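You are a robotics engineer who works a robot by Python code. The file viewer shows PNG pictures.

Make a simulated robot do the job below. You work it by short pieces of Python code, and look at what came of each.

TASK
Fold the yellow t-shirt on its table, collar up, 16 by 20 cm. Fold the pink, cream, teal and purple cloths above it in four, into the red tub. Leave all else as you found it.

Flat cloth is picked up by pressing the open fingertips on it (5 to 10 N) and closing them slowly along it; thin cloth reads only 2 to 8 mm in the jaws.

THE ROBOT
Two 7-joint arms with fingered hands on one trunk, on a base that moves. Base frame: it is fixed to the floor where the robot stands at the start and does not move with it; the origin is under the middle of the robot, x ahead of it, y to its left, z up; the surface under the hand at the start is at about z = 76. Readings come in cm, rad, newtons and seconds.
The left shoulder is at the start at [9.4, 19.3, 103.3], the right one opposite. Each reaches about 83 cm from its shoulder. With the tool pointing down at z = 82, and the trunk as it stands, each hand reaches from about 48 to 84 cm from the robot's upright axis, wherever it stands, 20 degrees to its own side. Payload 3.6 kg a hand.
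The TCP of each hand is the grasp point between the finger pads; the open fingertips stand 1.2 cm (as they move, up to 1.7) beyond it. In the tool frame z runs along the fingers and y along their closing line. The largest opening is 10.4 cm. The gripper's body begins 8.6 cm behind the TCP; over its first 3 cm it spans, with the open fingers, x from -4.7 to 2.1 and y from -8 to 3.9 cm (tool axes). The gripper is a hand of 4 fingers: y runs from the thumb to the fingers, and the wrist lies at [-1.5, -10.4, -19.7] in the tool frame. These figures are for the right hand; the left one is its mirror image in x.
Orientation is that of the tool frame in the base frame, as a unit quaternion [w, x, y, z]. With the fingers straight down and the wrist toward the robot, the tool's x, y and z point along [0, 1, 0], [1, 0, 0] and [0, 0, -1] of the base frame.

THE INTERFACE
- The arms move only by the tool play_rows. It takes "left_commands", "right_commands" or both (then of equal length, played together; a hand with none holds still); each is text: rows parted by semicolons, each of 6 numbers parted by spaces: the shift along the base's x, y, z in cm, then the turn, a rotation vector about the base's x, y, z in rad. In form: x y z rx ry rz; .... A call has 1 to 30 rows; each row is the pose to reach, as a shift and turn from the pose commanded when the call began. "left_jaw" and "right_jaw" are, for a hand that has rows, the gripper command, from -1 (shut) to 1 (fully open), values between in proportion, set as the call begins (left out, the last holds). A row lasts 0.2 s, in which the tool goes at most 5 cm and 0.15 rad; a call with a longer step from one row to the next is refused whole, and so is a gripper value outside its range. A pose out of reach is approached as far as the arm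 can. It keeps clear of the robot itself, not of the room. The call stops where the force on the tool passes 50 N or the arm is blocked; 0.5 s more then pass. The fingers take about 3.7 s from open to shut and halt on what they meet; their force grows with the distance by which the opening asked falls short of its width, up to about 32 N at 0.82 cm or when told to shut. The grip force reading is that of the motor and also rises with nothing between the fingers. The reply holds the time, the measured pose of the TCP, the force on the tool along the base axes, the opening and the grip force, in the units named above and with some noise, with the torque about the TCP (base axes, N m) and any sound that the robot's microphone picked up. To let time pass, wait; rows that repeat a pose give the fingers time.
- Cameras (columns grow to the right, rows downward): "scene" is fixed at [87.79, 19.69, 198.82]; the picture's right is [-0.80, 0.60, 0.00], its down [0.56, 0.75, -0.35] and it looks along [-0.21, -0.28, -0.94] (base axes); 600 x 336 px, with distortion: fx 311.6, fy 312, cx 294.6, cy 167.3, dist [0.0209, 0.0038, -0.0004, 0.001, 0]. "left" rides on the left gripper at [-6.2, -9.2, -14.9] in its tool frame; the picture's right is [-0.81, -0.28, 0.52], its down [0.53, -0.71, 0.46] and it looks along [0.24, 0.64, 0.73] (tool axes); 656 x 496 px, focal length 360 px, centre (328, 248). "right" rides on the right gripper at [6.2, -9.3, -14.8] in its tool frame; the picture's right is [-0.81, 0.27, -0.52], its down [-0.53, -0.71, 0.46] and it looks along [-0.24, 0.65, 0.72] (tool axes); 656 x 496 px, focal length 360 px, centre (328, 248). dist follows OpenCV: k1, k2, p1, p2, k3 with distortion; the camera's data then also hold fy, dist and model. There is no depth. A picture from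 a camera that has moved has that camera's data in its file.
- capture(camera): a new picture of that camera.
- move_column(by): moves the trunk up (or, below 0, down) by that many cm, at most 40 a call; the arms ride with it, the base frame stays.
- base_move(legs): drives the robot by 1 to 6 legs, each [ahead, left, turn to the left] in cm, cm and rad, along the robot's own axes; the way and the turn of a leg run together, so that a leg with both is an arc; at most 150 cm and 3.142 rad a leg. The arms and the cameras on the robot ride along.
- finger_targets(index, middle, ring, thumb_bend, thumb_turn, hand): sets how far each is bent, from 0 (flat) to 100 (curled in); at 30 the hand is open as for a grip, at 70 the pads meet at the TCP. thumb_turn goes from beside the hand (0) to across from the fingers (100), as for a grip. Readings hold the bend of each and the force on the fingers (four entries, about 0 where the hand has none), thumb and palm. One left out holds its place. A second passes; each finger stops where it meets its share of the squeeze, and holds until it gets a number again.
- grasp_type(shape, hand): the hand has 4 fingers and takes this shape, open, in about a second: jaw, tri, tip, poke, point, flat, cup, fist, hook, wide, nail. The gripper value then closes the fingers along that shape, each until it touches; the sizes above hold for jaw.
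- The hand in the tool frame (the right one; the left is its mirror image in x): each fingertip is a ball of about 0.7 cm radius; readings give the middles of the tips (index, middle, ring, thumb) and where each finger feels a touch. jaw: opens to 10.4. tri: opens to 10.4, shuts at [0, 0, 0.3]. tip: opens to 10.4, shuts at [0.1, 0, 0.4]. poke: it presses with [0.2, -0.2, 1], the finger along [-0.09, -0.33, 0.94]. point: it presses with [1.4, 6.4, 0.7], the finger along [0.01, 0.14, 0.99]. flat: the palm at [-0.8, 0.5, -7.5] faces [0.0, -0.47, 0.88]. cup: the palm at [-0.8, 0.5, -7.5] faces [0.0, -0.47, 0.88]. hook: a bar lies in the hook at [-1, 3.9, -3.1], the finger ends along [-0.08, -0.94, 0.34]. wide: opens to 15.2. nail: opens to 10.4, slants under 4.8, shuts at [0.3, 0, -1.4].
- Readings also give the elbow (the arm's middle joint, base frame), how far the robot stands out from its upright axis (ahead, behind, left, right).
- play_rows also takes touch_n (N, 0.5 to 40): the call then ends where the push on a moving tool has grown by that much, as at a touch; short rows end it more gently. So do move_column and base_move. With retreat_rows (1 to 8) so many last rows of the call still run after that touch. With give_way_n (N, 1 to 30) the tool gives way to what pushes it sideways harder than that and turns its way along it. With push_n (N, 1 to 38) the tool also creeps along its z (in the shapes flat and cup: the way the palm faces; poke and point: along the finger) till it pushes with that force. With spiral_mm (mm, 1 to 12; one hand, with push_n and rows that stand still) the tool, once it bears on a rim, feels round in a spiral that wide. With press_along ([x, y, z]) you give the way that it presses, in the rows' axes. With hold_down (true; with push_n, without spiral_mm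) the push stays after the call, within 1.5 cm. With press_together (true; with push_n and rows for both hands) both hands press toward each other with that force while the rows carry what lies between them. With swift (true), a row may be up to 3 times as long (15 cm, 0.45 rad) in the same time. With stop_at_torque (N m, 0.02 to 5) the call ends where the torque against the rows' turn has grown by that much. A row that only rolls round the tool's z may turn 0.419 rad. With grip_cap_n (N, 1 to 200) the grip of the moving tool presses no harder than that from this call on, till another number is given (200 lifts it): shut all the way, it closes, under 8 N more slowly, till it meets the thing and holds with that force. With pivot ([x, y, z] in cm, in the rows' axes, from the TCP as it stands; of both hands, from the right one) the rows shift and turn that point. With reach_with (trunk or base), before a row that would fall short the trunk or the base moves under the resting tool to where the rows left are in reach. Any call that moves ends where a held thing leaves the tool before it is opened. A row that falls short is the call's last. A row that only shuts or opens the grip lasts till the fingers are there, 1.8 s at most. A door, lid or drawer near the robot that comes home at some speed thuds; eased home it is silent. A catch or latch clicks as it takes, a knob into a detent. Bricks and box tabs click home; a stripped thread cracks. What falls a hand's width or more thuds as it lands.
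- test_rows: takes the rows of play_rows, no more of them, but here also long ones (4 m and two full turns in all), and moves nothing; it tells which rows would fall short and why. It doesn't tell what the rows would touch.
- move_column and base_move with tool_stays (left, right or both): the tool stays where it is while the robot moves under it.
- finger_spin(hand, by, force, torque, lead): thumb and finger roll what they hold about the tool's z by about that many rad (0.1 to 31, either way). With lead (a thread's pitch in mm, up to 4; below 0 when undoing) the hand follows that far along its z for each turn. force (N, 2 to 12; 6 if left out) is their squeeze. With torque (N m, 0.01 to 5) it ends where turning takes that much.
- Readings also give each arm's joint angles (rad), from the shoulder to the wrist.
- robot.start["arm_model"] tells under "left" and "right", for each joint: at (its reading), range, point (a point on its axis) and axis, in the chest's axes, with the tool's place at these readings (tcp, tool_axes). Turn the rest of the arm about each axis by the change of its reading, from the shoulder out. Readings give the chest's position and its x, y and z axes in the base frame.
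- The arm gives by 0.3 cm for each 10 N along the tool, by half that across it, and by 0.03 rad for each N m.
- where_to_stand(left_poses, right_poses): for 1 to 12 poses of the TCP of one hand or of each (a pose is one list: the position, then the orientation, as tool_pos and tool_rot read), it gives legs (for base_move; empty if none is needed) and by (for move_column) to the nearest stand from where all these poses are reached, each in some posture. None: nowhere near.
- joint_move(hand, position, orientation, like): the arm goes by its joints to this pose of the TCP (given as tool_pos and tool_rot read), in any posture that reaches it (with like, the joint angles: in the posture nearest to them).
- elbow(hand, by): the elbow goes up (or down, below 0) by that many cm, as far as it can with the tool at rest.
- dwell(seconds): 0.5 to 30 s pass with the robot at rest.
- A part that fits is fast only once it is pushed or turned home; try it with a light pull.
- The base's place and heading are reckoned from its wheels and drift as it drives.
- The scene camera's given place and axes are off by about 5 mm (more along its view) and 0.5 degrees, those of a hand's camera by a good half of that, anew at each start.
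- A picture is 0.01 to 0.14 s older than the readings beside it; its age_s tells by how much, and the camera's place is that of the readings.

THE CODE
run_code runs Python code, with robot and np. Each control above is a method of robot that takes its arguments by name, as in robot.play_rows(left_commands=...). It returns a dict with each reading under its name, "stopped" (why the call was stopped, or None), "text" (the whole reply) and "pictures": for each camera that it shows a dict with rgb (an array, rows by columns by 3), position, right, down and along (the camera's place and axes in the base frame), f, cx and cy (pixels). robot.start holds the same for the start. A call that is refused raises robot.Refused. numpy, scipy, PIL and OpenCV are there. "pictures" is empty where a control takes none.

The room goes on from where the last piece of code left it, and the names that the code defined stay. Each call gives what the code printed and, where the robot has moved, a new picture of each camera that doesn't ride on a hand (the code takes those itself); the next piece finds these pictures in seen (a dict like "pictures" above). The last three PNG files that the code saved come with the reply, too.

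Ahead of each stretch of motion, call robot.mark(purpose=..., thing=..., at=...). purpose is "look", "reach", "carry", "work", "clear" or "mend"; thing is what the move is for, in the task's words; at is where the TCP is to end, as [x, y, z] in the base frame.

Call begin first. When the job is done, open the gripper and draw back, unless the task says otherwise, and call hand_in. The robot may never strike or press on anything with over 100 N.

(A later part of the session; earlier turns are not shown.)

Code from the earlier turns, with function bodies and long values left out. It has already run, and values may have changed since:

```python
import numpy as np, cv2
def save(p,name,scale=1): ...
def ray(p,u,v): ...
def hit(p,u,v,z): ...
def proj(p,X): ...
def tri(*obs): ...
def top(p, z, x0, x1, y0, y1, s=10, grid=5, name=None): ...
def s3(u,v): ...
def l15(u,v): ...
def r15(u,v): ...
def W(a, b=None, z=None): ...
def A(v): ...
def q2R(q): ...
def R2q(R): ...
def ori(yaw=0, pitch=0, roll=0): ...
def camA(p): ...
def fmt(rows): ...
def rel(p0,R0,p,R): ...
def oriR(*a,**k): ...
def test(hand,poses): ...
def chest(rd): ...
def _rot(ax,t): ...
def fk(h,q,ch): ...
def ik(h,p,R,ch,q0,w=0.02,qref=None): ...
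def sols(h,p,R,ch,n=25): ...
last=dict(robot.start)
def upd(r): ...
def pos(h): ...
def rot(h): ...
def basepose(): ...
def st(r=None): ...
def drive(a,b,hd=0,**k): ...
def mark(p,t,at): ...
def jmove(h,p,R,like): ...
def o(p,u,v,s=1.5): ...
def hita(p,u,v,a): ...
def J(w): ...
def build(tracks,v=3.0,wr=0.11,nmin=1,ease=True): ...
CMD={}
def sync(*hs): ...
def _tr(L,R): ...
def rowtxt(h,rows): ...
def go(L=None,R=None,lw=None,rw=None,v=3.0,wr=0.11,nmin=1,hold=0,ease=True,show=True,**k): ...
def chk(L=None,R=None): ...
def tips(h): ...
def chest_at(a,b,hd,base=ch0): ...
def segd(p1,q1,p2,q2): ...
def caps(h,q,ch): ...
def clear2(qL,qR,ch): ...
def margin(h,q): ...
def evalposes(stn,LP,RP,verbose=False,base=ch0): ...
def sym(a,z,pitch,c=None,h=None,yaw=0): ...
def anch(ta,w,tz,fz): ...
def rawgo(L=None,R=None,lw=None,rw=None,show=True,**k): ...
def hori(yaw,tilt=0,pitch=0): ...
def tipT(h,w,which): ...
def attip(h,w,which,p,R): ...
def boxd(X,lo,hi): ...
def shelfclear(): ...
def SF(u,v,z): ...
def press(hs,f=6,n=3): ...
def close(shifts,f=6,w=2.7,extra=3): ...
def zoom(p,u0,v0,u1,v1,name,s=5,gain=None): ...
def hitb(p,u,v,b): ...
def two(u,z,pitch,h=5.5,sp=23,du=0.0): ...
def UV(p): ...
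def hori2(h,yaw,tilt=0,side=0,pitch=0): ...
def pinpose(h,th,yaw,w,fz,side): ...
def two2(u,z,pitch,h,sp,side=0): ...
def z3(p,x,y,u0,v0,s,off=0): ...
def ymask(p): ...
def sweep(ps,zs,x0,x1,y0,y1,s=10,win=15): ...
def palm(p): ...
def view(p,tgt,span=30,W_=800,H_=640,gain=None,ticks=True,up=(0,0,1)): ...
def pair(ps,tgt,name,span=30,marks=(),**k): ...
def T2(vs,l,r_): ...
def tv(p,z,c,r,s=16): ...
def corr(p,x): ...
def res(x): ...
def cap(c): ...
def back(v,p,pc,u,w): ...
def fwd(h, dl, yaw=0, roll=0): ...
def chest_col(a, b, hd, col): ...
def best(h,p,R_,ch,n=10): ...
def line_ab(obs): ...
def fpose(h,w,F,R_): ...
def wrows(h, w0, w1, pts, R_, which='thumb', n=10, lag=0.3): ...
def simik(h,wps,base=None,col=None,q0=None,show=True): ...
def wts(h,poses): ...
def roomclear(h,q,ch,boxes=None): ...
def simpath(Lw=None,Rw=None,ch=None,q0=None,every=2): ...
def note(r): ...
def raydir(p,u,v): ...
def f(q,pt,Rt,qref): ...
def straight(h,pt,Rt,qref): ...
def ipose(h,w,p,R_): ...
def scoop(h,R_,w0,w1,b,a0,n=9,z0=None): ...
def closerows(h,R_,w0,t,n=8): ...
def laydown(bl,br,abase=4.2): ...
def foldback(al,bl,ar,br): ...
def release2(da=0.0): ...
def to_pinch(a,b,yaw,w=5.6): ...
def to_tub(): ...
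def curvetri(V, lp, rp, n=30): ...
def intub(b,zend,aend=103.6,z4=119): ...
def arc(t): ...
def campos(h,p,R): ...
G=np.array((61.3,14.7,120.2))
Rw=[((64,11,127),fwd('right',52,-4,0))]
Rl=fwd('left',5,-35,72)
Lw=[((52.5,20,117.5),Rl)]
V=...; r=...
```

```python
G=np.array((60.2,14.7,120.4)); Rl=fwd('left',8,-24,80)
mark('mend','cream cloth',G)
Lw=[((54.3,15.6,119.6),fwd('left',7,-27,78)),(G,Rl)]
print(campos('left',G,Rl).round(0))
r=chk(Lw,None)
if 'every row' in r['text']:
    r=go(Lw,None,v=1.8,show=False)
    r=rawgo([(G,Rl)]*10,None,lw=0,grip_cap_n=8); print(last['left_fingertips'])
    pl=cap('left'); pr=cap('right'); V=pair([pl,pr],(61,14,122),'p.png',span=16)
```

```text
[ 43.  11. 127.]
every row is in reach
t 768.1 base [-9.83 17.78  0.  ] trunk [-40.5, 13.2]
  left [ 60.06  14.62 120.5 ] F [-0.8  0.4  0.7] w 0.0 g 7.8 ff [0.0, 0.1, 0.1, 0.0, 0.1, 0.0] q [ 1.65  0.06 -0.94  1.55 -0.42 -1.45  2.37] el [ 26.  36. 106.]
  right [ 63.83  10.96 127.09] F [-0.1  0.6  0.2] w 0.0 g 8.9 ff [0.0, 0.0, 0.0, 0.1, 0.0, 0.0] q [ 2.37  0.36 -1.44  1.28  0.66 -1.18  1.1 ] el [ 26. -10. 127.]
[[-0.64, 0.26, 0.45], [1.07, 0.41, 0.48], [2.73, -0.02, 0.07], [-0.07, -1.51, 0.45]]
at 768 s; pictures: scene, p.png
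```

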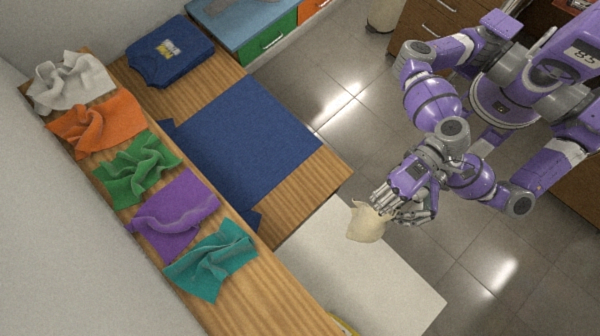

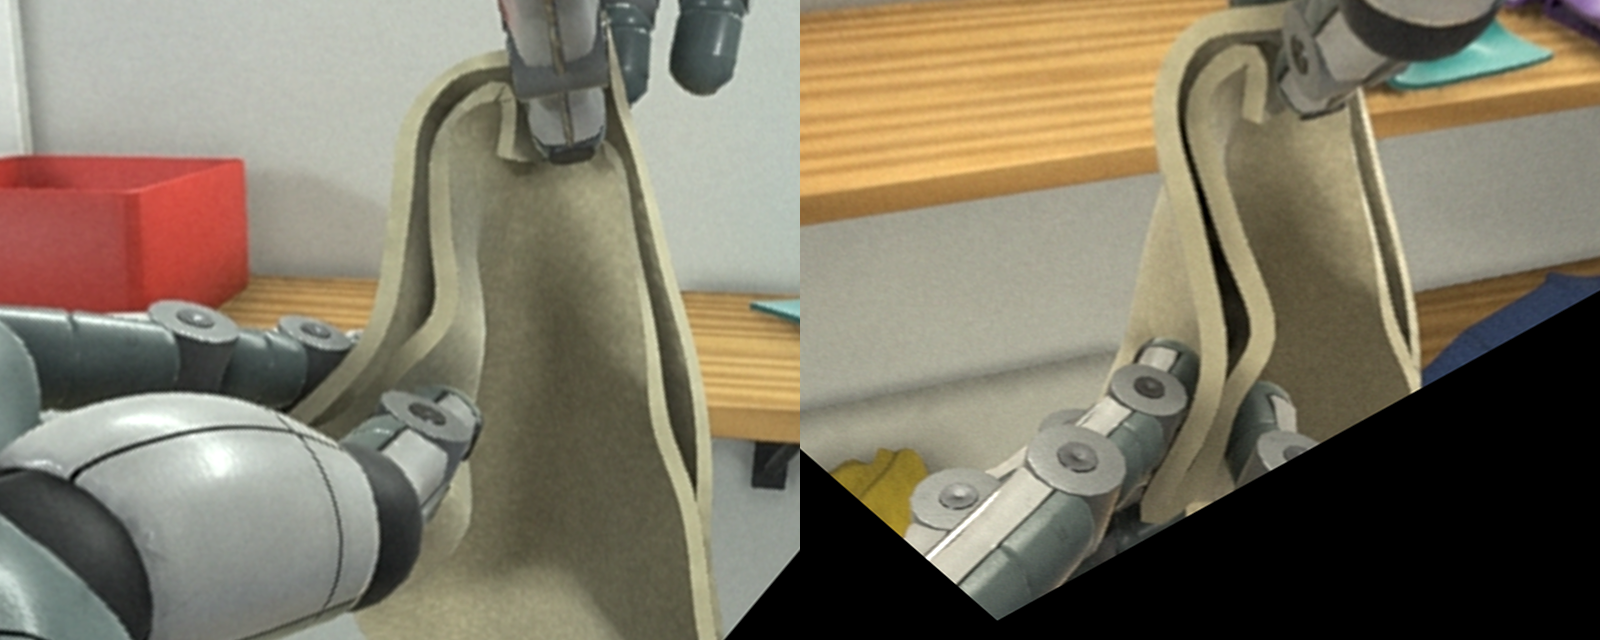

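```python
r=go([G+[0.3,1.6,-1.3]],None,v=0.4,ease=False,touch_n=3); note(r); print(last['right_fingertips'])
pl=cap('left'); pr=cap('right'); V=pair([pl,pr],(62,13.5,123),'p.png',span=14)
```

```text
t: 769.9
left_tool_pos: [58.03, 22.78, 119.68]
left_tool_rot: [0.656, 0.177, 0.733, -0.041]
left_wrist_force: [0.1, -0.4, 2.6]
left_torque: [-0.06, 0.17, -0.05]
left_width: 0.0
left_grip_force: 7.9
left_shape: jaw
left_bend: [69.0, 70.0, 72.0, 69.0, 100.0]
left_finger forces: [0.0, 0.1, 0.0, 0.0, 0.1, 0.0]
left_fingertips: [[-0.64, 0.26, 0.45], [1.07, 0.41, 0.48], [2.73, -0.02, 0.07], [-0.07, -1.51, 0.45]]
left_joint angles: [1.627, 0.086, -0.929, 1.566, -0.421, -1.433, 2.375]
left_elbow: [21.5, 40.2, 105.6]
right_tool_pos: [62.04, 18.58, 126.96]
right_tool_rot: [0.224, 0.651, 0.685, 0.236]
ri
STOPPED: stopped in row 6 (left hand): the force on the tool changed by as much as was asked; the commanded pose now lies on the row's line, as far along as the tool got
t 769.9 base [-9.83 17.78  0.  ] trunk [-40.4, 13.2]
  left [ 60.34  15.67 119.68] F [ 0.1 -0.4  2.6] w 0.0 g 7.9 ff [0.0, 0.1, 0.0, 0.0, 0.1, 0.0] q [ 1.63  0.09 -0.93  1.57 -0.42 -1.43  2.38] el [ 26.  37. 106.]
  right [ 63.82  11.02 126.96] F [-0.7  1.1 -1.1] w 0.0 g 8.8 ff [0.0, 0.0, 0.0, 0.0, 0.1, 0.0] q [ 2.37  0.36 -1.44  1.28  0.66 -1.18  1.1 ] el [ 26. -10. 127.]
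NOTE: ["left joints allow a turn about the tool's z of: [3.665, -1.222]", "stopped in row 6 (left hand): the force on the tool changed by as much as was asked; the commanded pose now lies on the row's line, as far along as the tool got"]
[[0.59, 0.27, 0.41], [-0.99, 0.06, 0.53], [-2.84, -0.02, -0.01], [-0.01, -1.33, 0.57]]
at 771 s; pictures: scene, p.png
```

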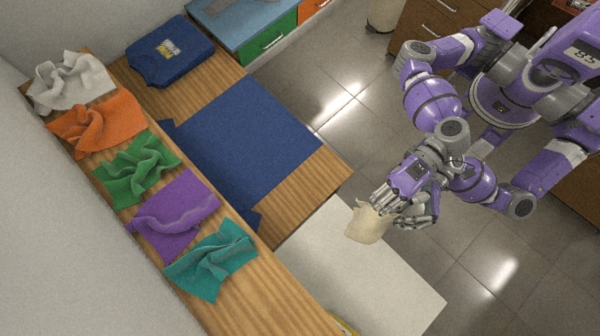

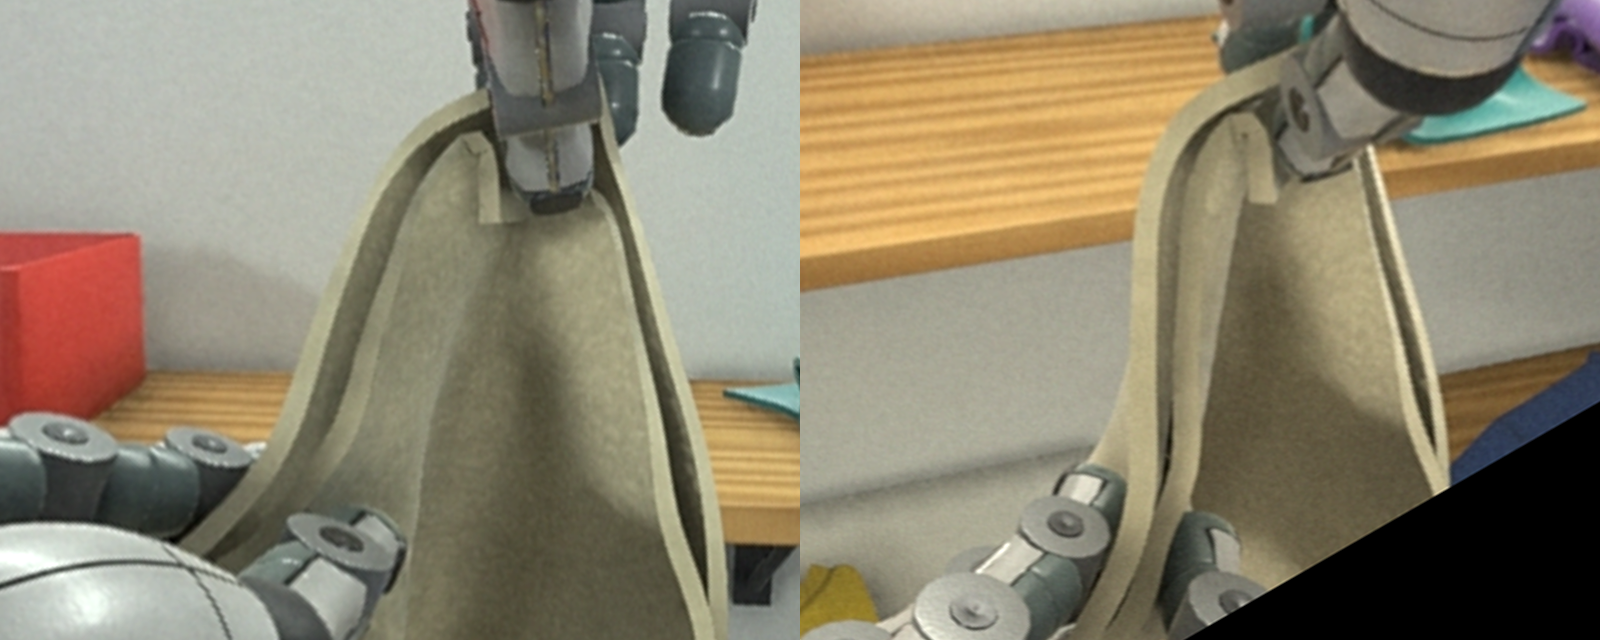

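```python
p=CMD['left'][0]
r=go([p+[0.0,0.55,-0.6]],None,v=0.25,ease=False,touch_n=5,show=False); st(r); print(last['right_fingertips'])
pl=cap('left'); pr=cap('right'); V=pair([pl,pr],(62,13.5,123),'p.png',span=14)
```

```text
t 772.0 base [-9.83 17.78  0.  ] trunk [-40.4, 13.2]
  left [ 60.35  16.17 119.26] F [ 1.3 -2.3  5.5] w 0.0 g 8.3 ff [0.1, 0.0, 0.0, 0.0, 0.0, 0.1] q [ 1.61  0.1  -0.93  1.58 -0.43 -1.42  2.38] el [ 26.  38. 105.]
  right [ 63.8   11.09 126.82] F [-2.2  2.8 -4.3] w 0.0 g 8.9 ff [0.1, 0.0, 0.0, 0.0, 0.0, 0.1] q [ 2.37  0.36 -1.44  1.28  0.66 -1.18  1.1 ] el [ 26. -10. 127.]
[[0.59, 0.27, 0.41], [-0.99, 0.06, 0.53], [-2.84, -0.02, -0.01], [-0.01, -1.33, 0.57]]
at 773 s; pictures: scene, p.png
```

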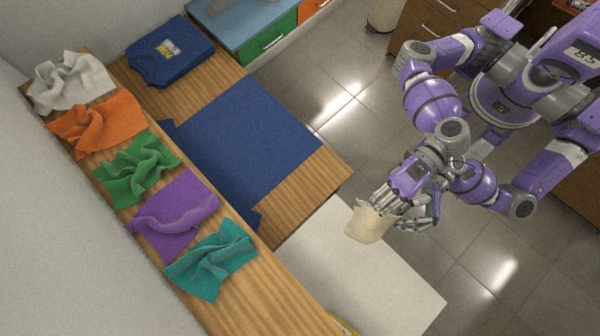

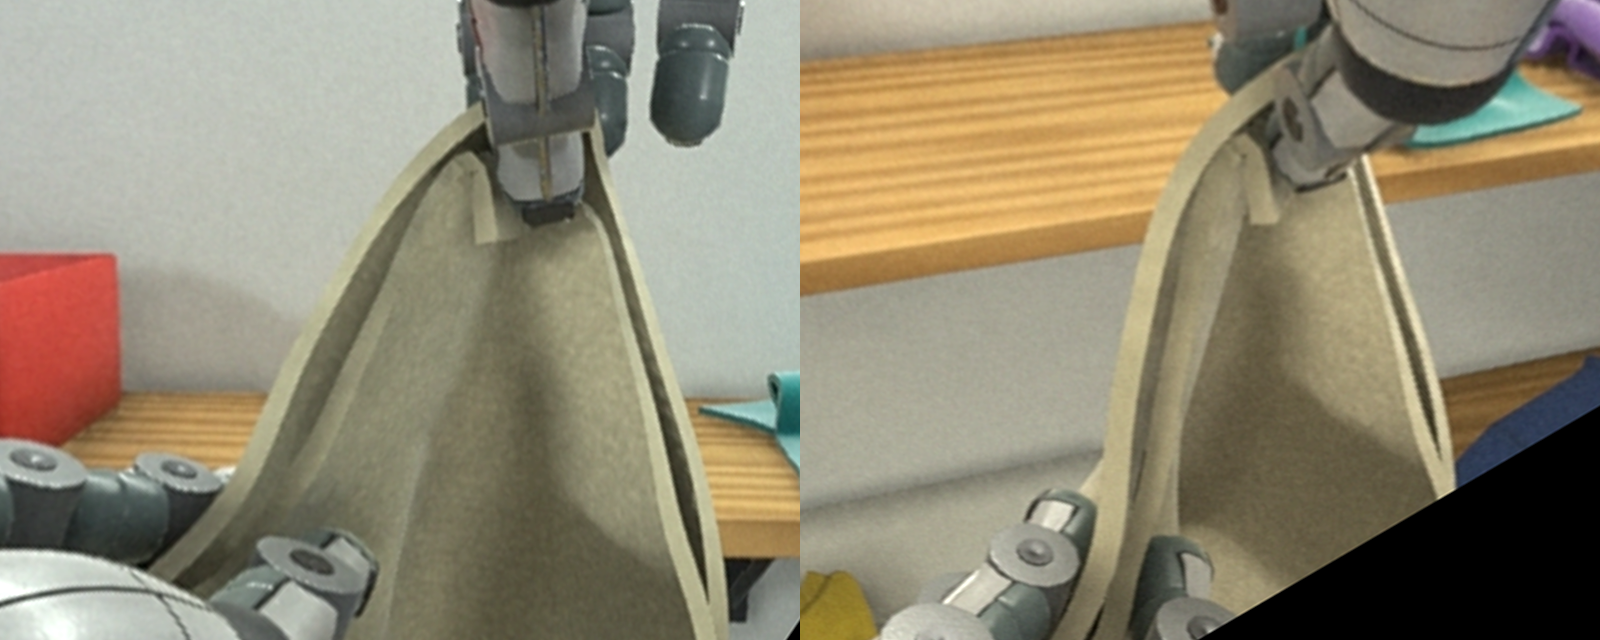

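```python
r=rawgo(None,[CMD['right']]*5,rw=0,grip_cap_n=3); note(r); print(last['right_fingertips'])
pl=cap('left'); pr=cap('right'); V=pair([pl,pr],(62,13.5,123),'p.png',span=14)
```

```text
t 775.4 base [-9.83 17.78  0.  ] trunk [-40.4, 13.2]
  left [ 60.34  16.19 119.22] F [ 1.1 -1.7  4.6] w 0.0 g 8.2 ff [0.0, 0.0, 0.0, 0.0, 0.0, 0.0] q [ 1.61  0.1  -0.93  1.58 -0.43 -1.43  2.38] el [ 26.  38. 105.]
  right [ 63.8   11.07 126.88] F [-1.7  2.2 -3.6] w 0.0 g 3.5 ff [0.0, 0.0, 0.1, 0.0, 0.0, 0.1] q [ 2.37  0.36 -1.44  1.28  0.66 -1.18  1.1 ] el [ 26. -10. 127.]
NOTE: ["right joints allow a turn about the tool's z of: [1.047, -1.396]"]
[[0.61, 0.22, 0.43], [-1.07, 0.12, 0.49], [-2.84, -0.02, -0.01], [-0.09, -1.43, 0.43]]
at 775 s; pictures: scene, p.png
```

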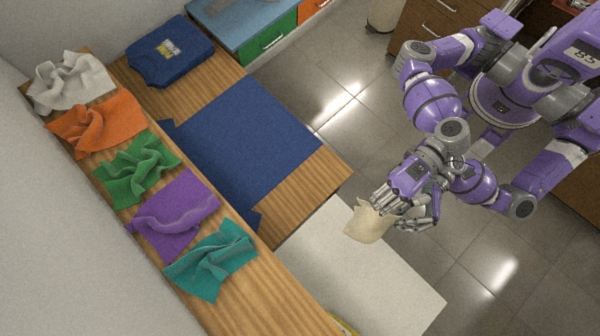

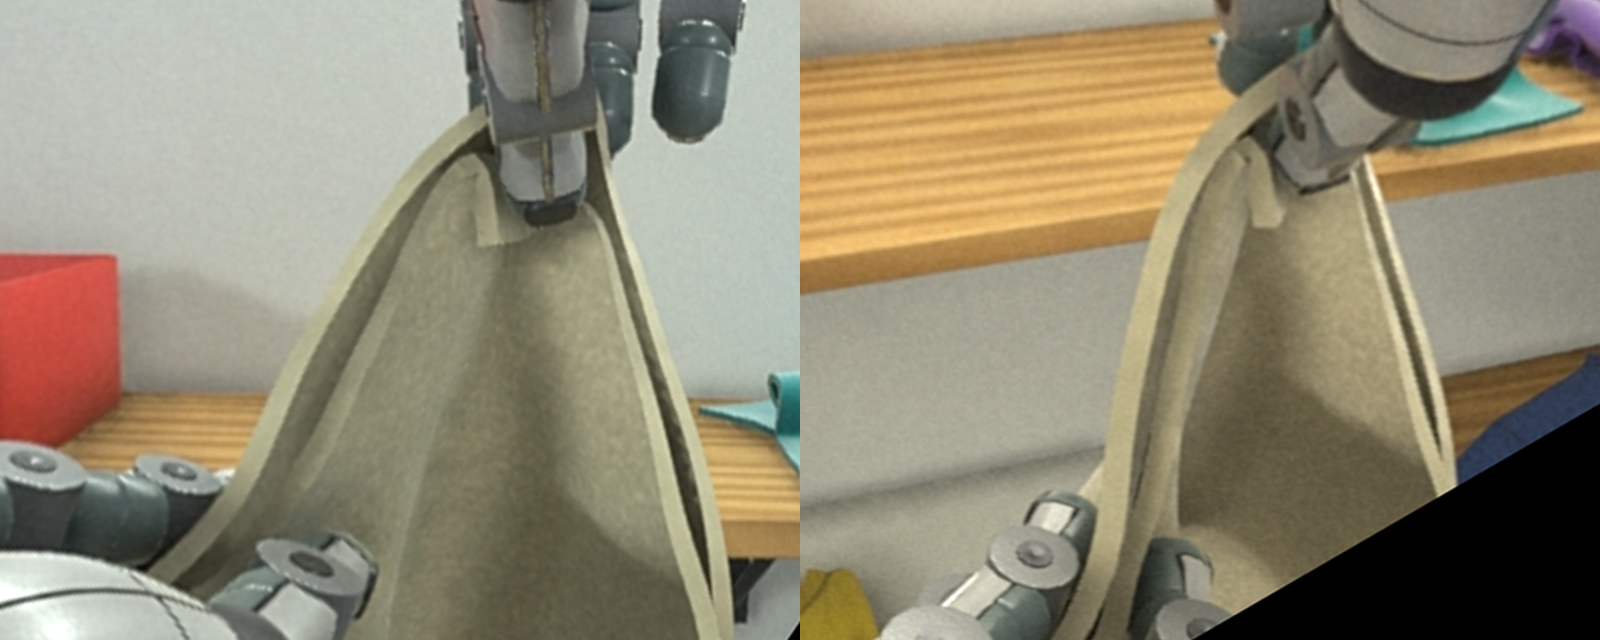

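```python
r=rawgo(None,[CMD['right']]*4,rw=0,grip_cap_n=1); note(r); print(last['right_fingertips'])
if np.linalg.norm(last['left_wrist_force'])>2.5:
    p=CMD['left'][0]
    r=go([p+[0.0,0.3,-0.35]],None,v=0.2,ease=False,hold=2,show=False); st(r); print(last['right_fingertips'])
pl=cap('left'); pr=cap('right'); V=pair([pl,pr],(62,13.5,123),'p.png',span=14)
```

```text
t 776.3 base [-9.83 17.78  0.  ] trunk [-40.4, 13.2]
  left [ 60.38  16.19 119.12] F [-0.4 -0.6  2.8] w 0.0 g 7.2 ff [0.0, 0.0, 0.1, 0.0, 0.1, 0.0] q [ 1.61  0.1  -0.93  1.58 -0.42 -1.43  2.38] el [ 26.  38. 105.]
  right [ 63.82  10.98 127.  ] F [-0.5  1.4 -1.2] w 0.0 g 0.9 ff [0.0, 0.0, 0.0, 0.1, 0.0, 0.0] q [ 2.37  0.37 -1.44  1.28  0.66 -1.18  1.1 ] el [ 26. -10. 127.]
NOTE: ["right joints allow a turn about the tool's z of: [1.047, -1.396]"]
[[0.71, 0.3, 0.42], [-1.07, 0.12, 0.49], [-2.84, -0.02, -0.01], [-0.12, -1.35, 0.44]]
t 777.6 base [-9.83 17.78  0.  ] trunk [-40.4, 13.2]
  left [ 60.37  16.39 118.84] F [ 0.9 -1.9  4.3] w 0.0 g 7.9 ff [0.0, 0.0, 0.1, 0.1, 0.1, 0.1] q [ 1.6   0.11 -0.92  1.58 -0.43 -1.42  2.38] el [ 26.  38. 105.]
  right [ 63.8   11.07 126.88] F [-1.7  2.3 -3. ] w 0.0 g 1.0 ff [0.1, 0.0, 0.0, 0.1, 0.1, 0.0] q [ 2.37  0.36 -1.44  1.28  0.66 -1.18  1.1 ] el [ 26. -10. 127.]
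[[0.71, 0.3, 0.42], [-1.07, 0.12, 0.49], [-2.84, -0.02, -0.01], [-0.12, -1.35, 0.44]]
at 778 s; pictures: scene, p.png
```

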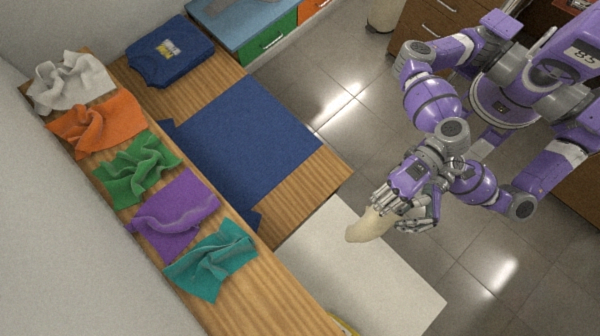

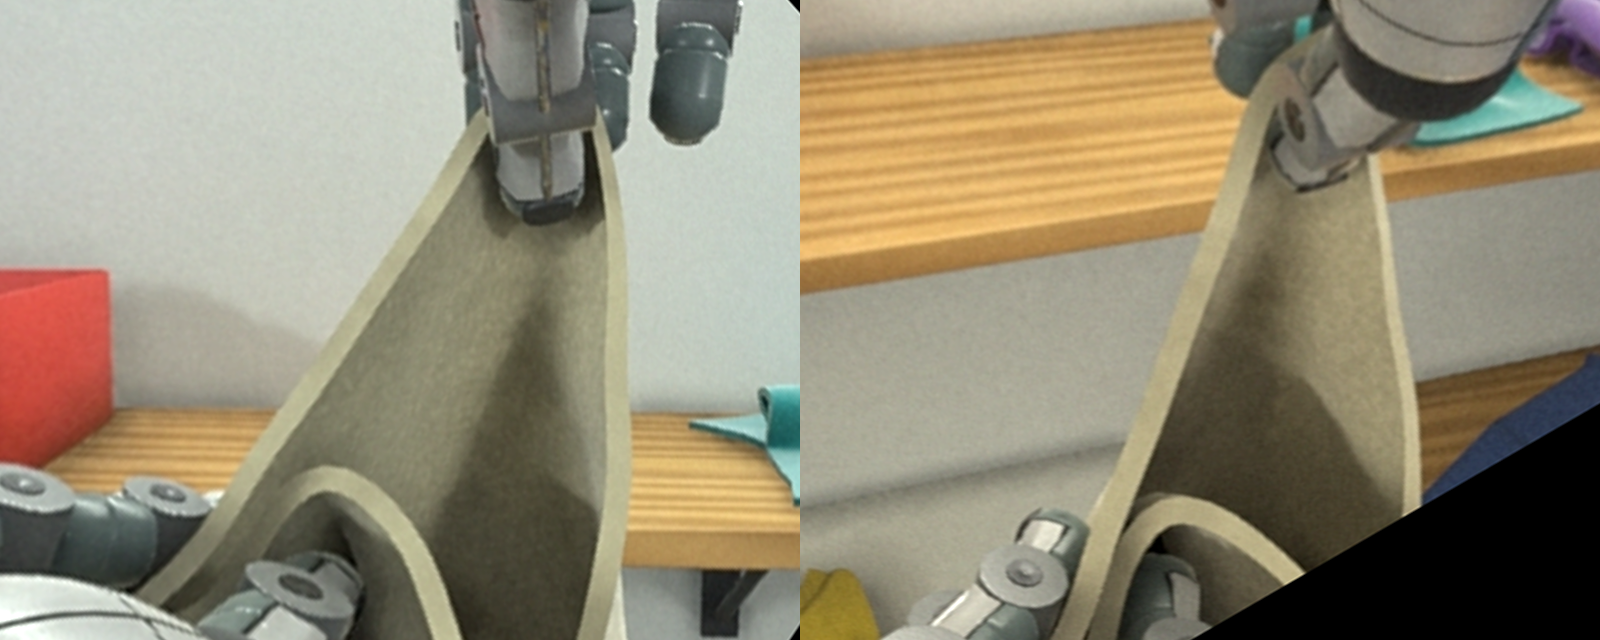

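```python
p,R=CMD['left']
r=rawgo([(p+np.array([0,-0.5,0.6])*t,R) for t in (0.5,1,1,1)],[CMD['right']]*4,rw=0,grip_cap_n=9); print(last['right_fingertips'])
mark('clear','cream cloth',(52,20,104))
p,R=CMD['left']
r=go([p+[0,0,-0.2]],None,lw=4.0,nmin=8,show=False)
Lw=[(p+[-4,1.0,-1.5],R),((53,19,113),fwd('left',14,-30,80)),((50,19,105),fwd('left',20,-32,82))]
Rw=[((64,11,127),fwd('right',50,-5,0)),((64,11,126.5),fwd('right',42,-10,0)),((64,11,126),fwd('right',32,-16,0))]
r=chk(Lw,Rw)
if 'every row' in r['text']:
    r=go(Lw,Rw,v=2.5); note(r); print(last['right_fingertips'])
    pl=cap('left'); save(pl,'l.png',1.3); pr=cap('right'); save(pr,'r.png',1.3)
```

```text
t 783.1 base [-9.83 17.78  0.  ] trunk [-40.4, 13.2]
  left [ 60.33  15.98 119.32] F [-0.6 -0.   1.3] w 0.0 g 8.9 ff [0.0, 0.0, 0.0, 0.0, 0.1, 0.0] q [ 1.61  0.09 -0.92  1.58 -0.43 -1.43  2.37] el [ 26.  38. 105.]
  right [ 63.75  11.06 126.99] F [-0.1  0.8  0.1] w 0.0 g 8.3 ff [0.0, 0.0, 0.0, 0.0, 0.0, 0.0] q [ 2.37  0.36 -1.44  1.29  0.66 -1.18  1.1 ] el [ 26. -10. 127.]
[[0.71, 0.3, 0.42], [-1.27, 0.1, 0.54], [-2.84, -0.02, -0.01], [-0.19, -1.1, 0.54]]
every row is in reach
t 788.7 base [-9.83 17.78  0.  ] trunk [-40.4, 13.2]
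  left [ 49.94  18.99 105.03] F [-0.9  0.   1. ] w 3.87 g 0.1 ff [0.0, 0.1, 0.0, 0.0, 0.0, 0.0] q [ 1.28  0.36 -1.01  2.06 -0.36 -1.55  2.32] el [20. 46. 97.]
  right [ 63.7   11.06 125.96] F [0.3 0.9 0.2] w 0.0 g 8.9 ff [0.1, 0.0, 0.0, 0.0, 0.0, 0.0] q [ 2.29  0.32 -1.57  1.43  0.13 -1.39  1.48] el [ 27.  -9. 124.]
NOTE: ["left joints allow a turn about the tool's z of: [3.665, -1.396]", "right joints allow a turn about the tool's z of: [1.222, -1.222]"]
[[0.72, 0.39, 0.42], [-1.23, 0.22, 0.55], [-2.84, -0.02, -0.01], [-0.19, -1.1, 0.54]]
at 790 s; pictures: scene, l.png, r.png
```

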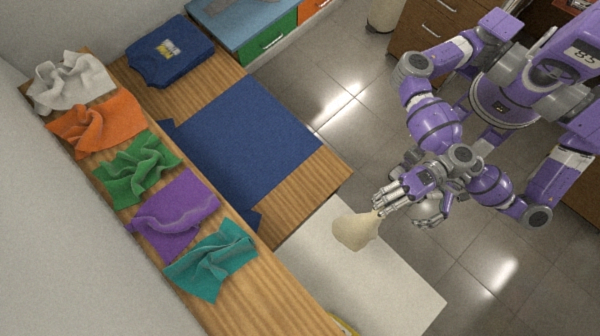

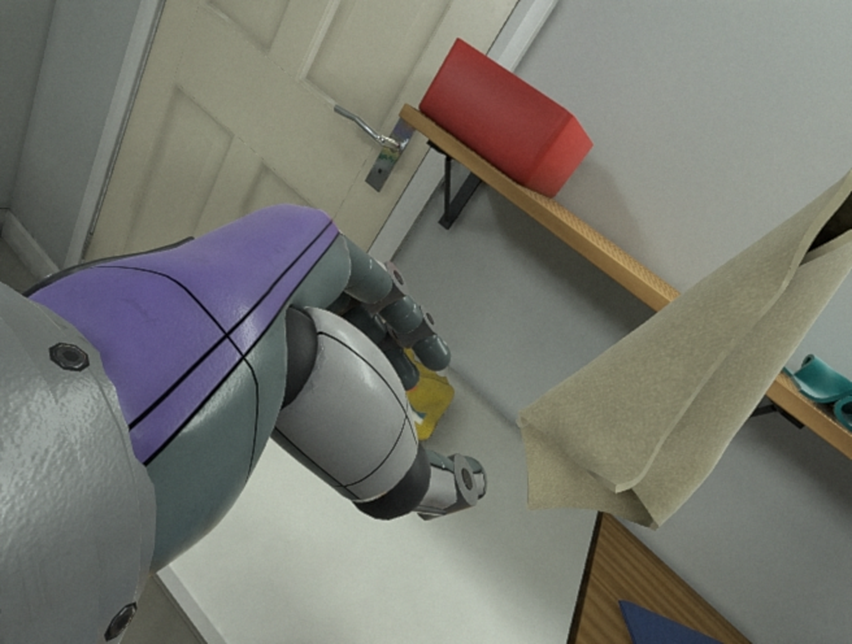

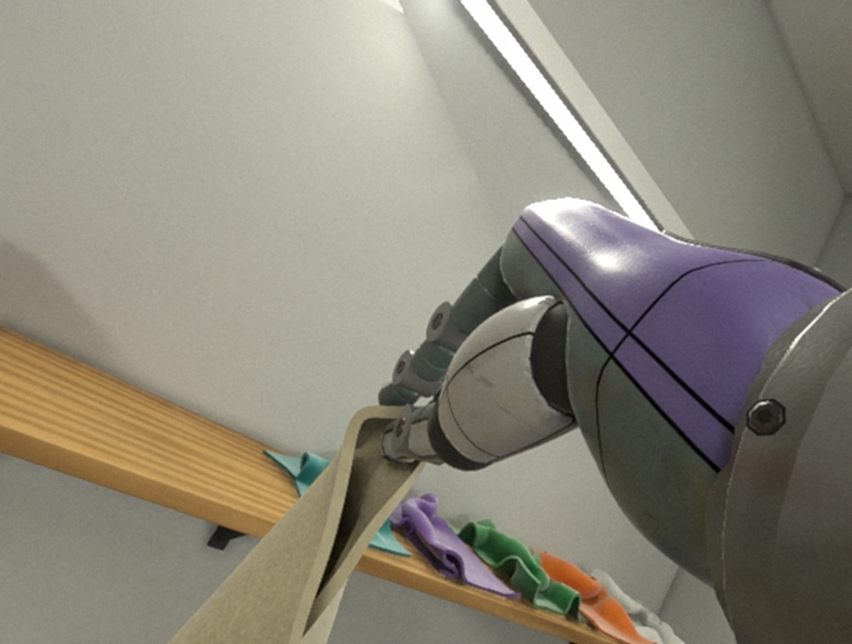

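```python
for z in (103,104,105,106): print(z,hit(pl,630/1.3,488/1.3,z).round(1),hit(pl,657/1.3,528/1.3,z).round(1))
mark('reach','cream cloth',(51,13,105))
Lw=[((50.5,13,105.3),fwd('left',20,-28,84))]
r=chk(Lw,None)
if 'every row' in r['text']:
    r=go(Lw,None,v=2.5); note(r)
    p2=cap('left'); V=pair([pl,p2],(59,10,105),'p.png',span=15)
```

```text
103 [ 62.1   8.7 103. ] [ 60.4   6.8 103. ]
104 [ 59.7   9.4 104. ] [ 58.1   7.7 104. ]
105 [ 57.3  10.1 105. ] [ 55.9   8.6 105. ]
106 [ 54.9  10.8 106. ] [ 53.6   9.4 106. ]
every row is in reach
t 791.6 base [-9.83 17.78  0.  ] trunk [-40.4, 13.2]
  left [ 50.5   12.99 105.37] F [-1.  0.  1.] w 3.87 g 0.1 ff [0.1, 0.0, 0.0, 0.1, 0.0, 0.0] q [ 1.34  0.13 -1.06  1.88 -0.46 -1.66  2.35] el [21. 38. 98.]
  right [ 63.7   11.07 126.  ] F [0.4 0.7 0.3] w 0.0 g 9.2 ff [0.0, 0.1, 0.1, 0.0, 0.0, 0.0] q [ 2.29  0.32 -1.57  1.43  0.14 -1.39  1.48] el [ 27.  -9. 124.]
NOTE: ["left joints allow a turn about the tool's z of: [3.84, -1.571]"]
at 792 s; pictures: scene, p.png
```

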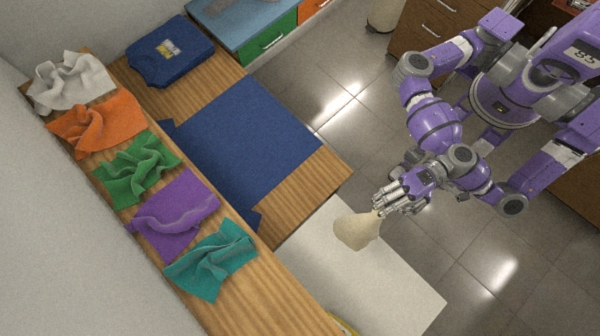

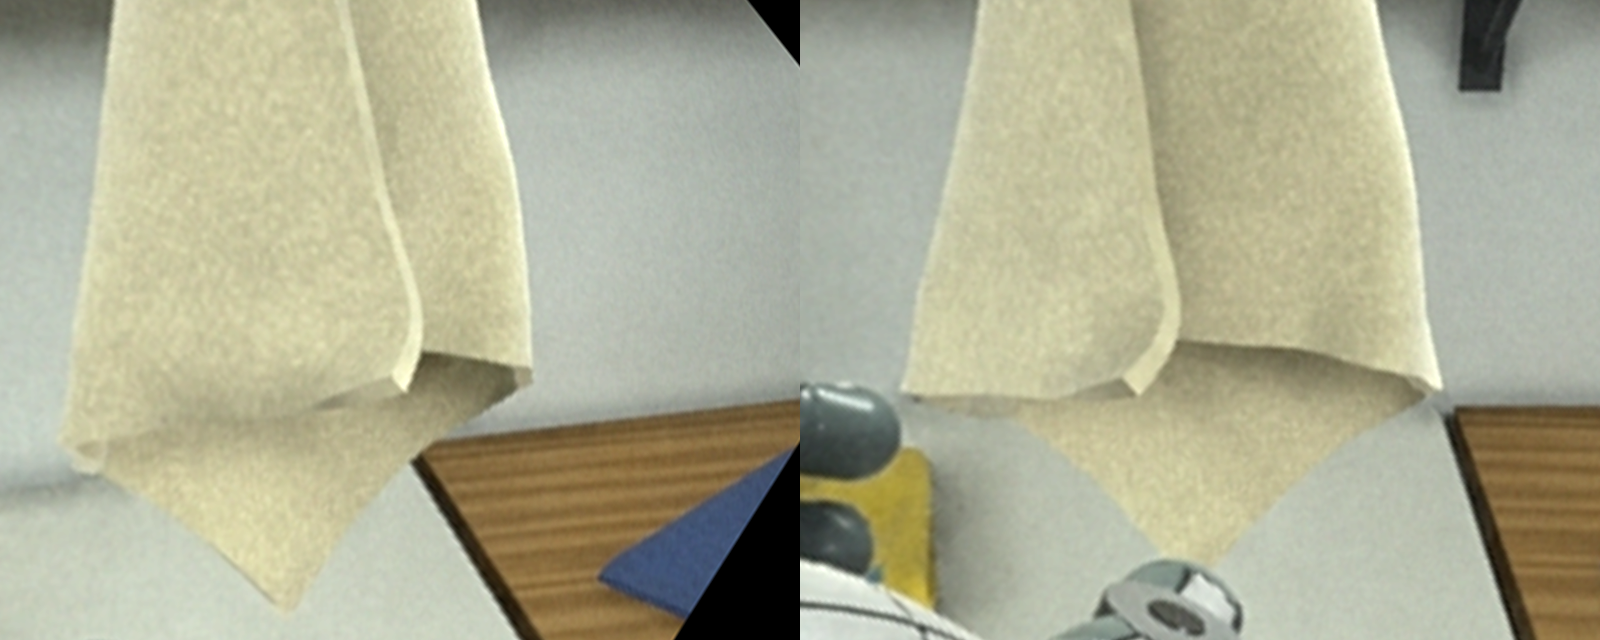

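```python
print('C2',T2(V,(400,385),(1130,388)), p2['position'].round(1))
e1=curvetri(V,[(415,330),(405,275),(385,190),(365,100)],[(1134,385),(1160,355),(1173,310),(1163,240),(1150,160),(1140,70),(1132,0)])
e2=curvetri(V,[(360,392),(325,404),(270,412),(180,422)],[(1125,384),(1090,394),(1050,400),(1000,397),(950,394),(905,390)])
e3=curvetri(V,[(425,350),(470,355),(520,366)],[(1180,340),(1240,342),(1300,348),(1360,363),(1420,378)])
print('bottom',T2(V,(287,610),(1195,590)),'leftfold',T2(V,(62,445),(903,390)),'rightfold',T2(V,(531,378),(1440,388)))
```

```text
C2 (array([ 55. ,  11.1, 105.5]), [0.05, 0.05]) [ 34.8  10.1 115.4]
(415, 330) [1167.  338.] (array([ 56.1,  10.6, 105.9]), [0.0, 0.0])
(405, 275) [1170.  281.] (array([ 56.9,  10.5, 106.6]), [0.0, 0.0])
(385, 190) [1155.  195.] (array([ 57.2,  10.8, 108. ]), [0.01, 0.01])
(365, 100) [1144.  104.] (array([ 57.8,  11. , 109.5]), [0.01, 0.01])
(360, 392) [1084.  395.] (array([ 54.7,  11.9, 105.5]), [0.01, 0.01])
(325, 404) [1075.  397.] (array([ 56.1,  12.1, 104.8]), [0.03, 0.03])
(270, 412) [1105.  390.] (array([ 61.8,  12. , 102.2]), [0.0, 0.0])
(180, 422) [984. 396.] (array([ 59.2,  14.2, 103.3]), [0.0, 0.0])
(425, 350) [1273.  345.] (array([ 62.7,   8.4, 102.8]), [0.0, 0.0])
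(470, 355) [1326.  354.] (array([ 63.3,   7.2, 102.3]), [0.0, 0.0])
(520, 366) [1383.  369.] (array([ 63.7,   5.8, 101.8]), [0.0, 0.0])
bottom (array([69.9, 10.2, 92. ]), [0.32, 0.32]) leftfold (array([ 61.7,  16.3, 102.1]), [0.11, 0.11]) rightfold (array([68.6,  3.6, 99.1]), [0.16, 0.16])
at 792 s; pictures: none, as the robot has not moved
```

```python
G=np.array((57.0,11.45,105.7)); Rl=fwd('left',22,-14,74)
mark('mend','cream cloth',G)
Lw=[((52.5,11.6,106.2),fwd('left',21,-20,78)),(G,Rl)]
r=chk(Lw,None)
if 'every row' in r['text']:
    r=go(Lw,None,v=1.5,wr=0.09); note(r)
    p3=cap('left'); V=pair([p2,p3],G,'p.png',span=12,marks=[G]); print(tips('left').round(1))
```

```text
every row is in reach
t 794.4 base [-9.83 17.78  0.  ] trunk [-40.4, 13.2]
  left [ 56.97  11.36 105.72] F [-0.7  0.1  0.9] w 3.87 g 0.1 ff [0.1, 0.1, 0.0, 0.1, 0.1, 0.0] q [ 1.55 -0.04 -1.18  1.41 -0.47 -1.69  2.43] el [ 25.  33. 103.]
  right [ 63.69  11.06 126.01] F [0.3 0.8 0. ] w 0.0 g 8.5 ff [0.1, 0.0, 0.0, 0.0, 0.0, 0.0] q [ 2.29  0.32 -1.57  1.43  0.14 -1.39  1.48] el [ 27.  -9. 124.]
NOTE: ["left joints allow a turn about the tool's z of: [3.665, -0.698]"]
[[ 58.4  13.5 106.8]
 [ 57.9  14.1 105.3]
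 [ 57.1  14.8 104. ]
 [ 56.3   8.8 104.9]]
at 795 s; pictures: scene, p.png
```

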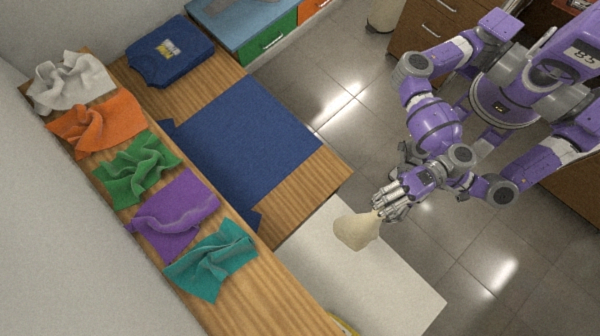

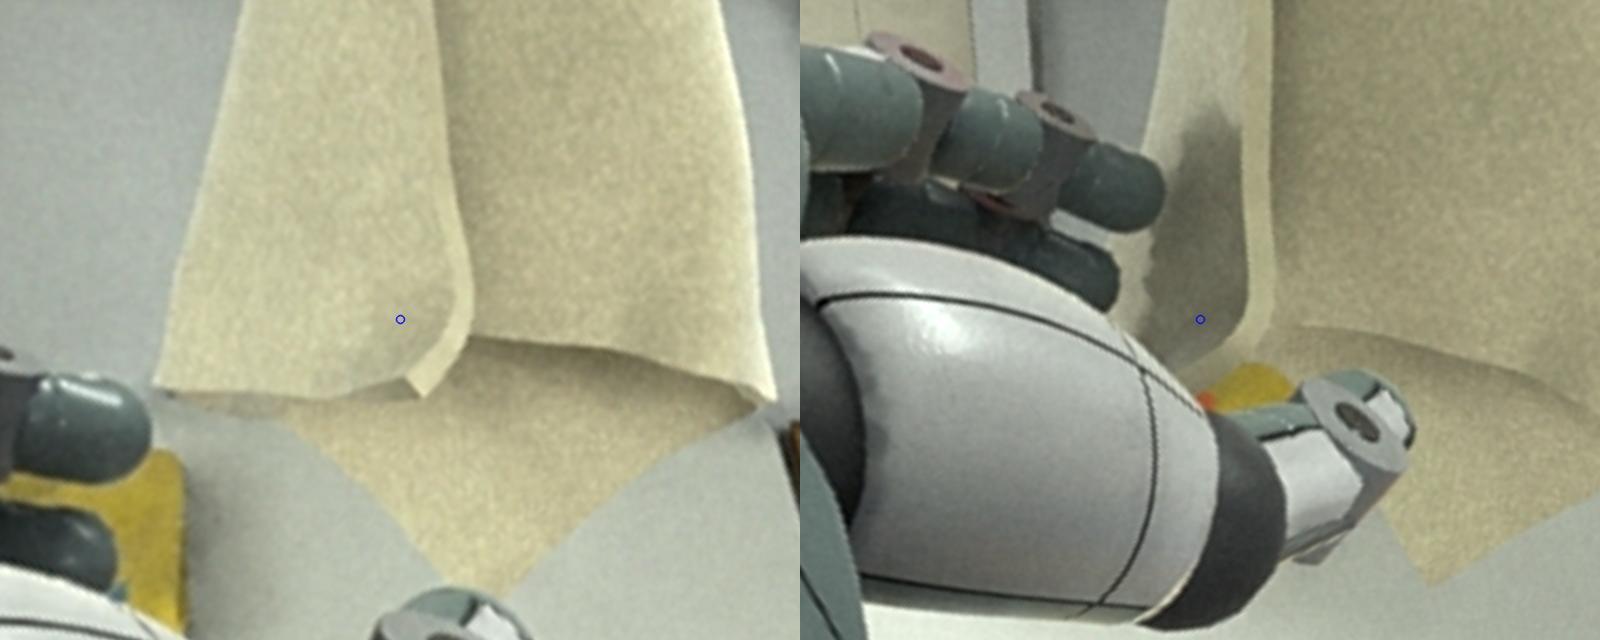

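```python
r=rawgo([(G,Rl)]*9,None,lw=0,grip_cap_n=8); print(last['left_fingertips'])
Lw=[((58,18,106),fwd('left',28,-20,56)),((59,24,108.5),fwd('left',33,-20,32)),((58,27.9,112),fwd('left',38,-14,6))]
Rw=[((62.5,9,124),fwd('right',35,-6,2)),((60,7.3,119),fwd('right',38,5,4)),((58,7.3,112),fwd('right',38,17,6))]
r=chk(Lw,Rw)
rows=build(_tr(Lw,Rw),3,0.11); print([round(float(np.linalg.norm(a[0]-b[0])),1) for a,b in zip(rows['left'],rows['right'])])
if 'every row' in r['text'] and last['left_fingertips'][3][1]<-0.9:
    mark('work','cream cloth',(58,27.9,112))
    r=go(Lw,Rw,v=3); note(r); print(last['left_fingertips'],last['right_fingertips'])
pl=cap('left'); save(pl,'l.png',1.2); pr=cap('right'); save(pr,'r.png',1.2); ps=cap('scene'); zoom(ps,310,150,490,300,'z.png',s=5)
```

```text
t 798.6 base [-9.83 17.78  0.  ] trunk [-40.4, 13.2]
  left [ 57.    11.44 105.75] F [-0.5 -0.2  0.8] w 0.0 g 7.9 ff [0.0, 0.0, 0.0, 0.0, 0.1, 0.1] q [ 1.55 -0.04 -1.18  1.42 -0.47 -1.69  2.43] el [ 25.  33. 103.]
  right [ 63.7   11.06 125.99] F [0.2 1.  0. ] w 0.0 g 8.4 ff [0.0, 0.1, 0.0, 0.1, 0.0, 0.0] q [ 2.29  0.32 -1.57  1.43  0.14 -1.39  1.48] el [ 27.  -9. 124.]
[[-0.6, 0.52, 0.47], [1.17, 0.28, 0.42], [2.71, 0.05, 0.03], [0.01, -0.87, 0.35]]
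every row is in reach
[21.3, 21.1, 20.8, 20.7, 20.6, 20.4, 20.1, 19.9, 19.8, 19.6, 19.7, 19.9, 20.3, 20.6]
at 799 s; pictures: scene, l.png, r.png, z.png
```

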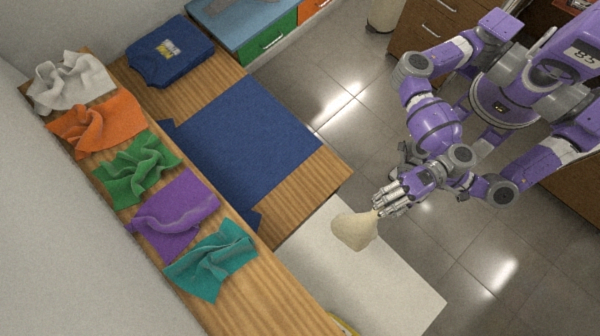

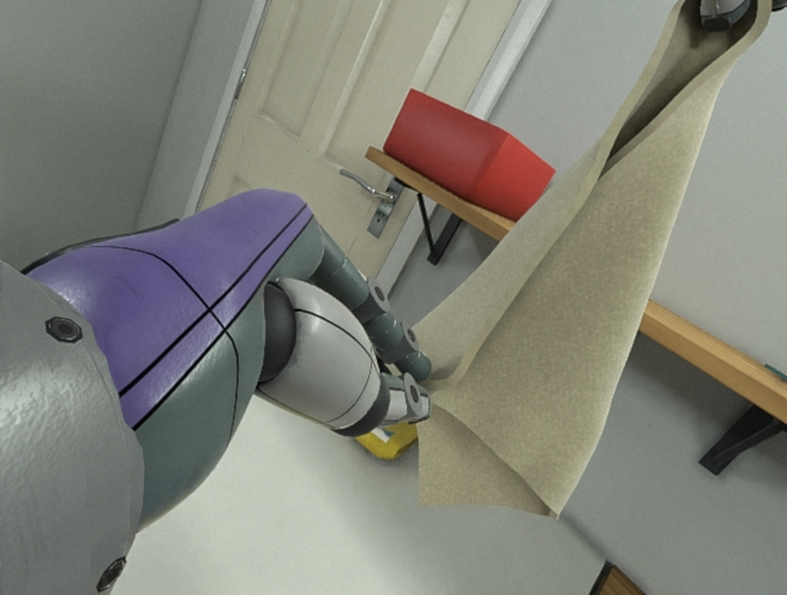

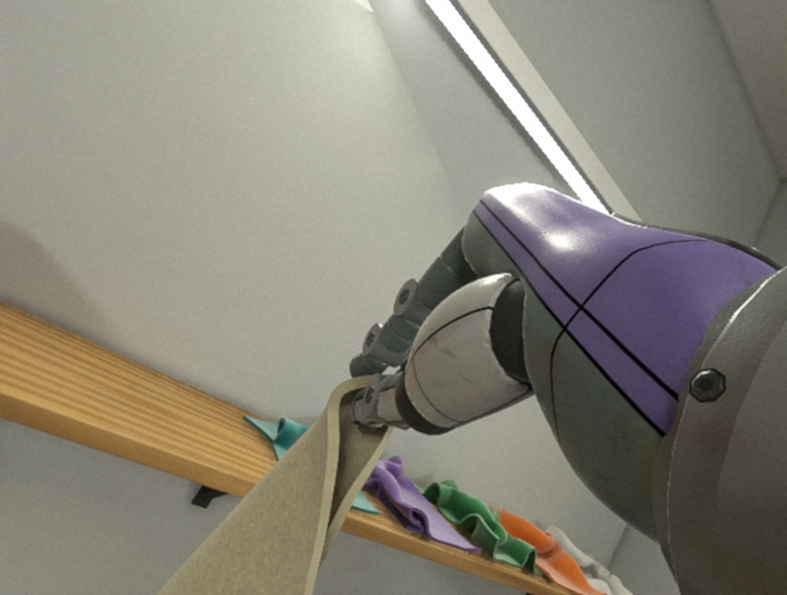

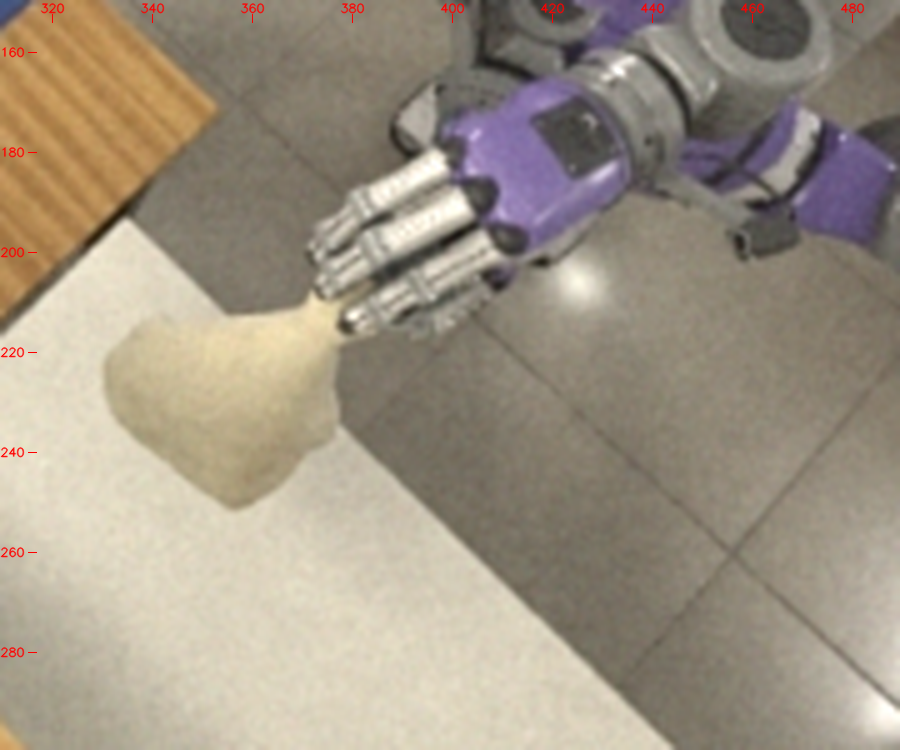

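```python
zoom(pl,290,270,410,380,'z.png',s=7)
```

```text
at 799 s; pictures: z.png
```

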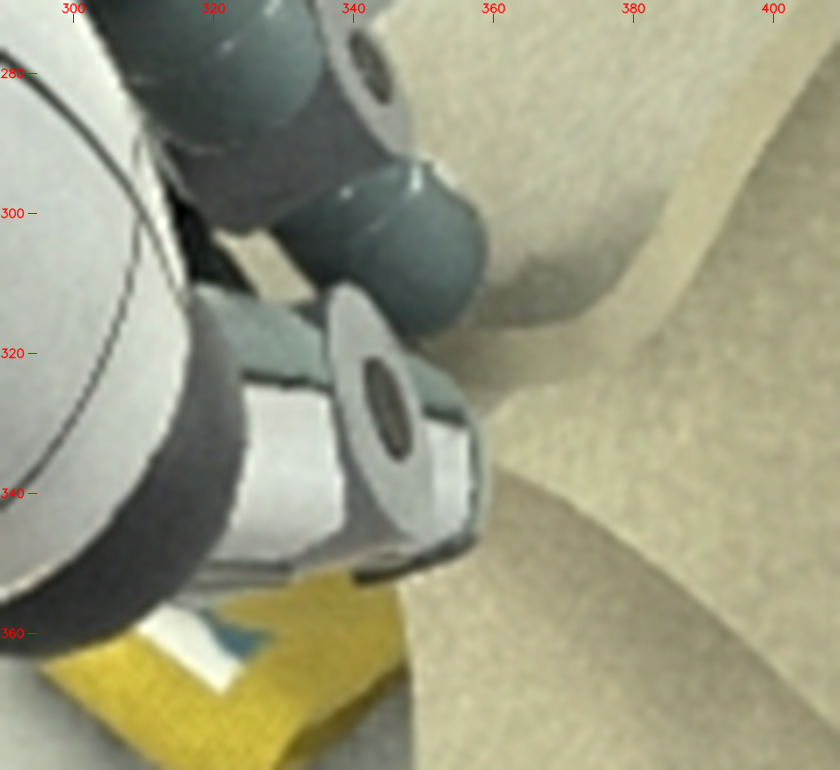

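```python
mark('work','cream cloth',(58,27.9,112))
r=go([((57,15,106.3),fwd('left',24,-17,66))],None,v=2); note(r); print(last['left_fingertips'])
pl=cap('left'); save(pl,'l.png',1.2); zoom(pl,290,270,410,380,'z.png',s=7)
```

```text
t 800.3 base [-9.83 17.78  0.  ] trunk [-40.4, 13.2]
  left [ 56.92  14.97 106.38] F [-0.7  0.7  0.8] w 0.0 g 7.8 ff [0.0, 0.0, 0.0, 0.1, 0.0, 0.1] q [ 1.55  0.14 -1.2   1.61 -0.41 -1.62  2.3 ] el [ 25.  39. 103.]
  right [ 63.69  11.04 126.03] F [0.8 0.7 0. ] w 0.0 g 9.1 ff [0.1, 0.1, 0.1, 0.0, 0.1, 0.1] q [ 2.29  0.32 -1.57  1.43  0.13 -1.39  1.48] el [ 27.  -9. 124.]
NOTE: ["left joints allow a turn about the tool's z of: [3.491, -0.873]"]
[[-0.6, 0.52, 0.47], [1.17, 0.28, 0.42], [2.71, 0.05, 0.03], [0.01, -0.87, 0.35]]
at 801 s; pictures: scene, l.png, z.png
```

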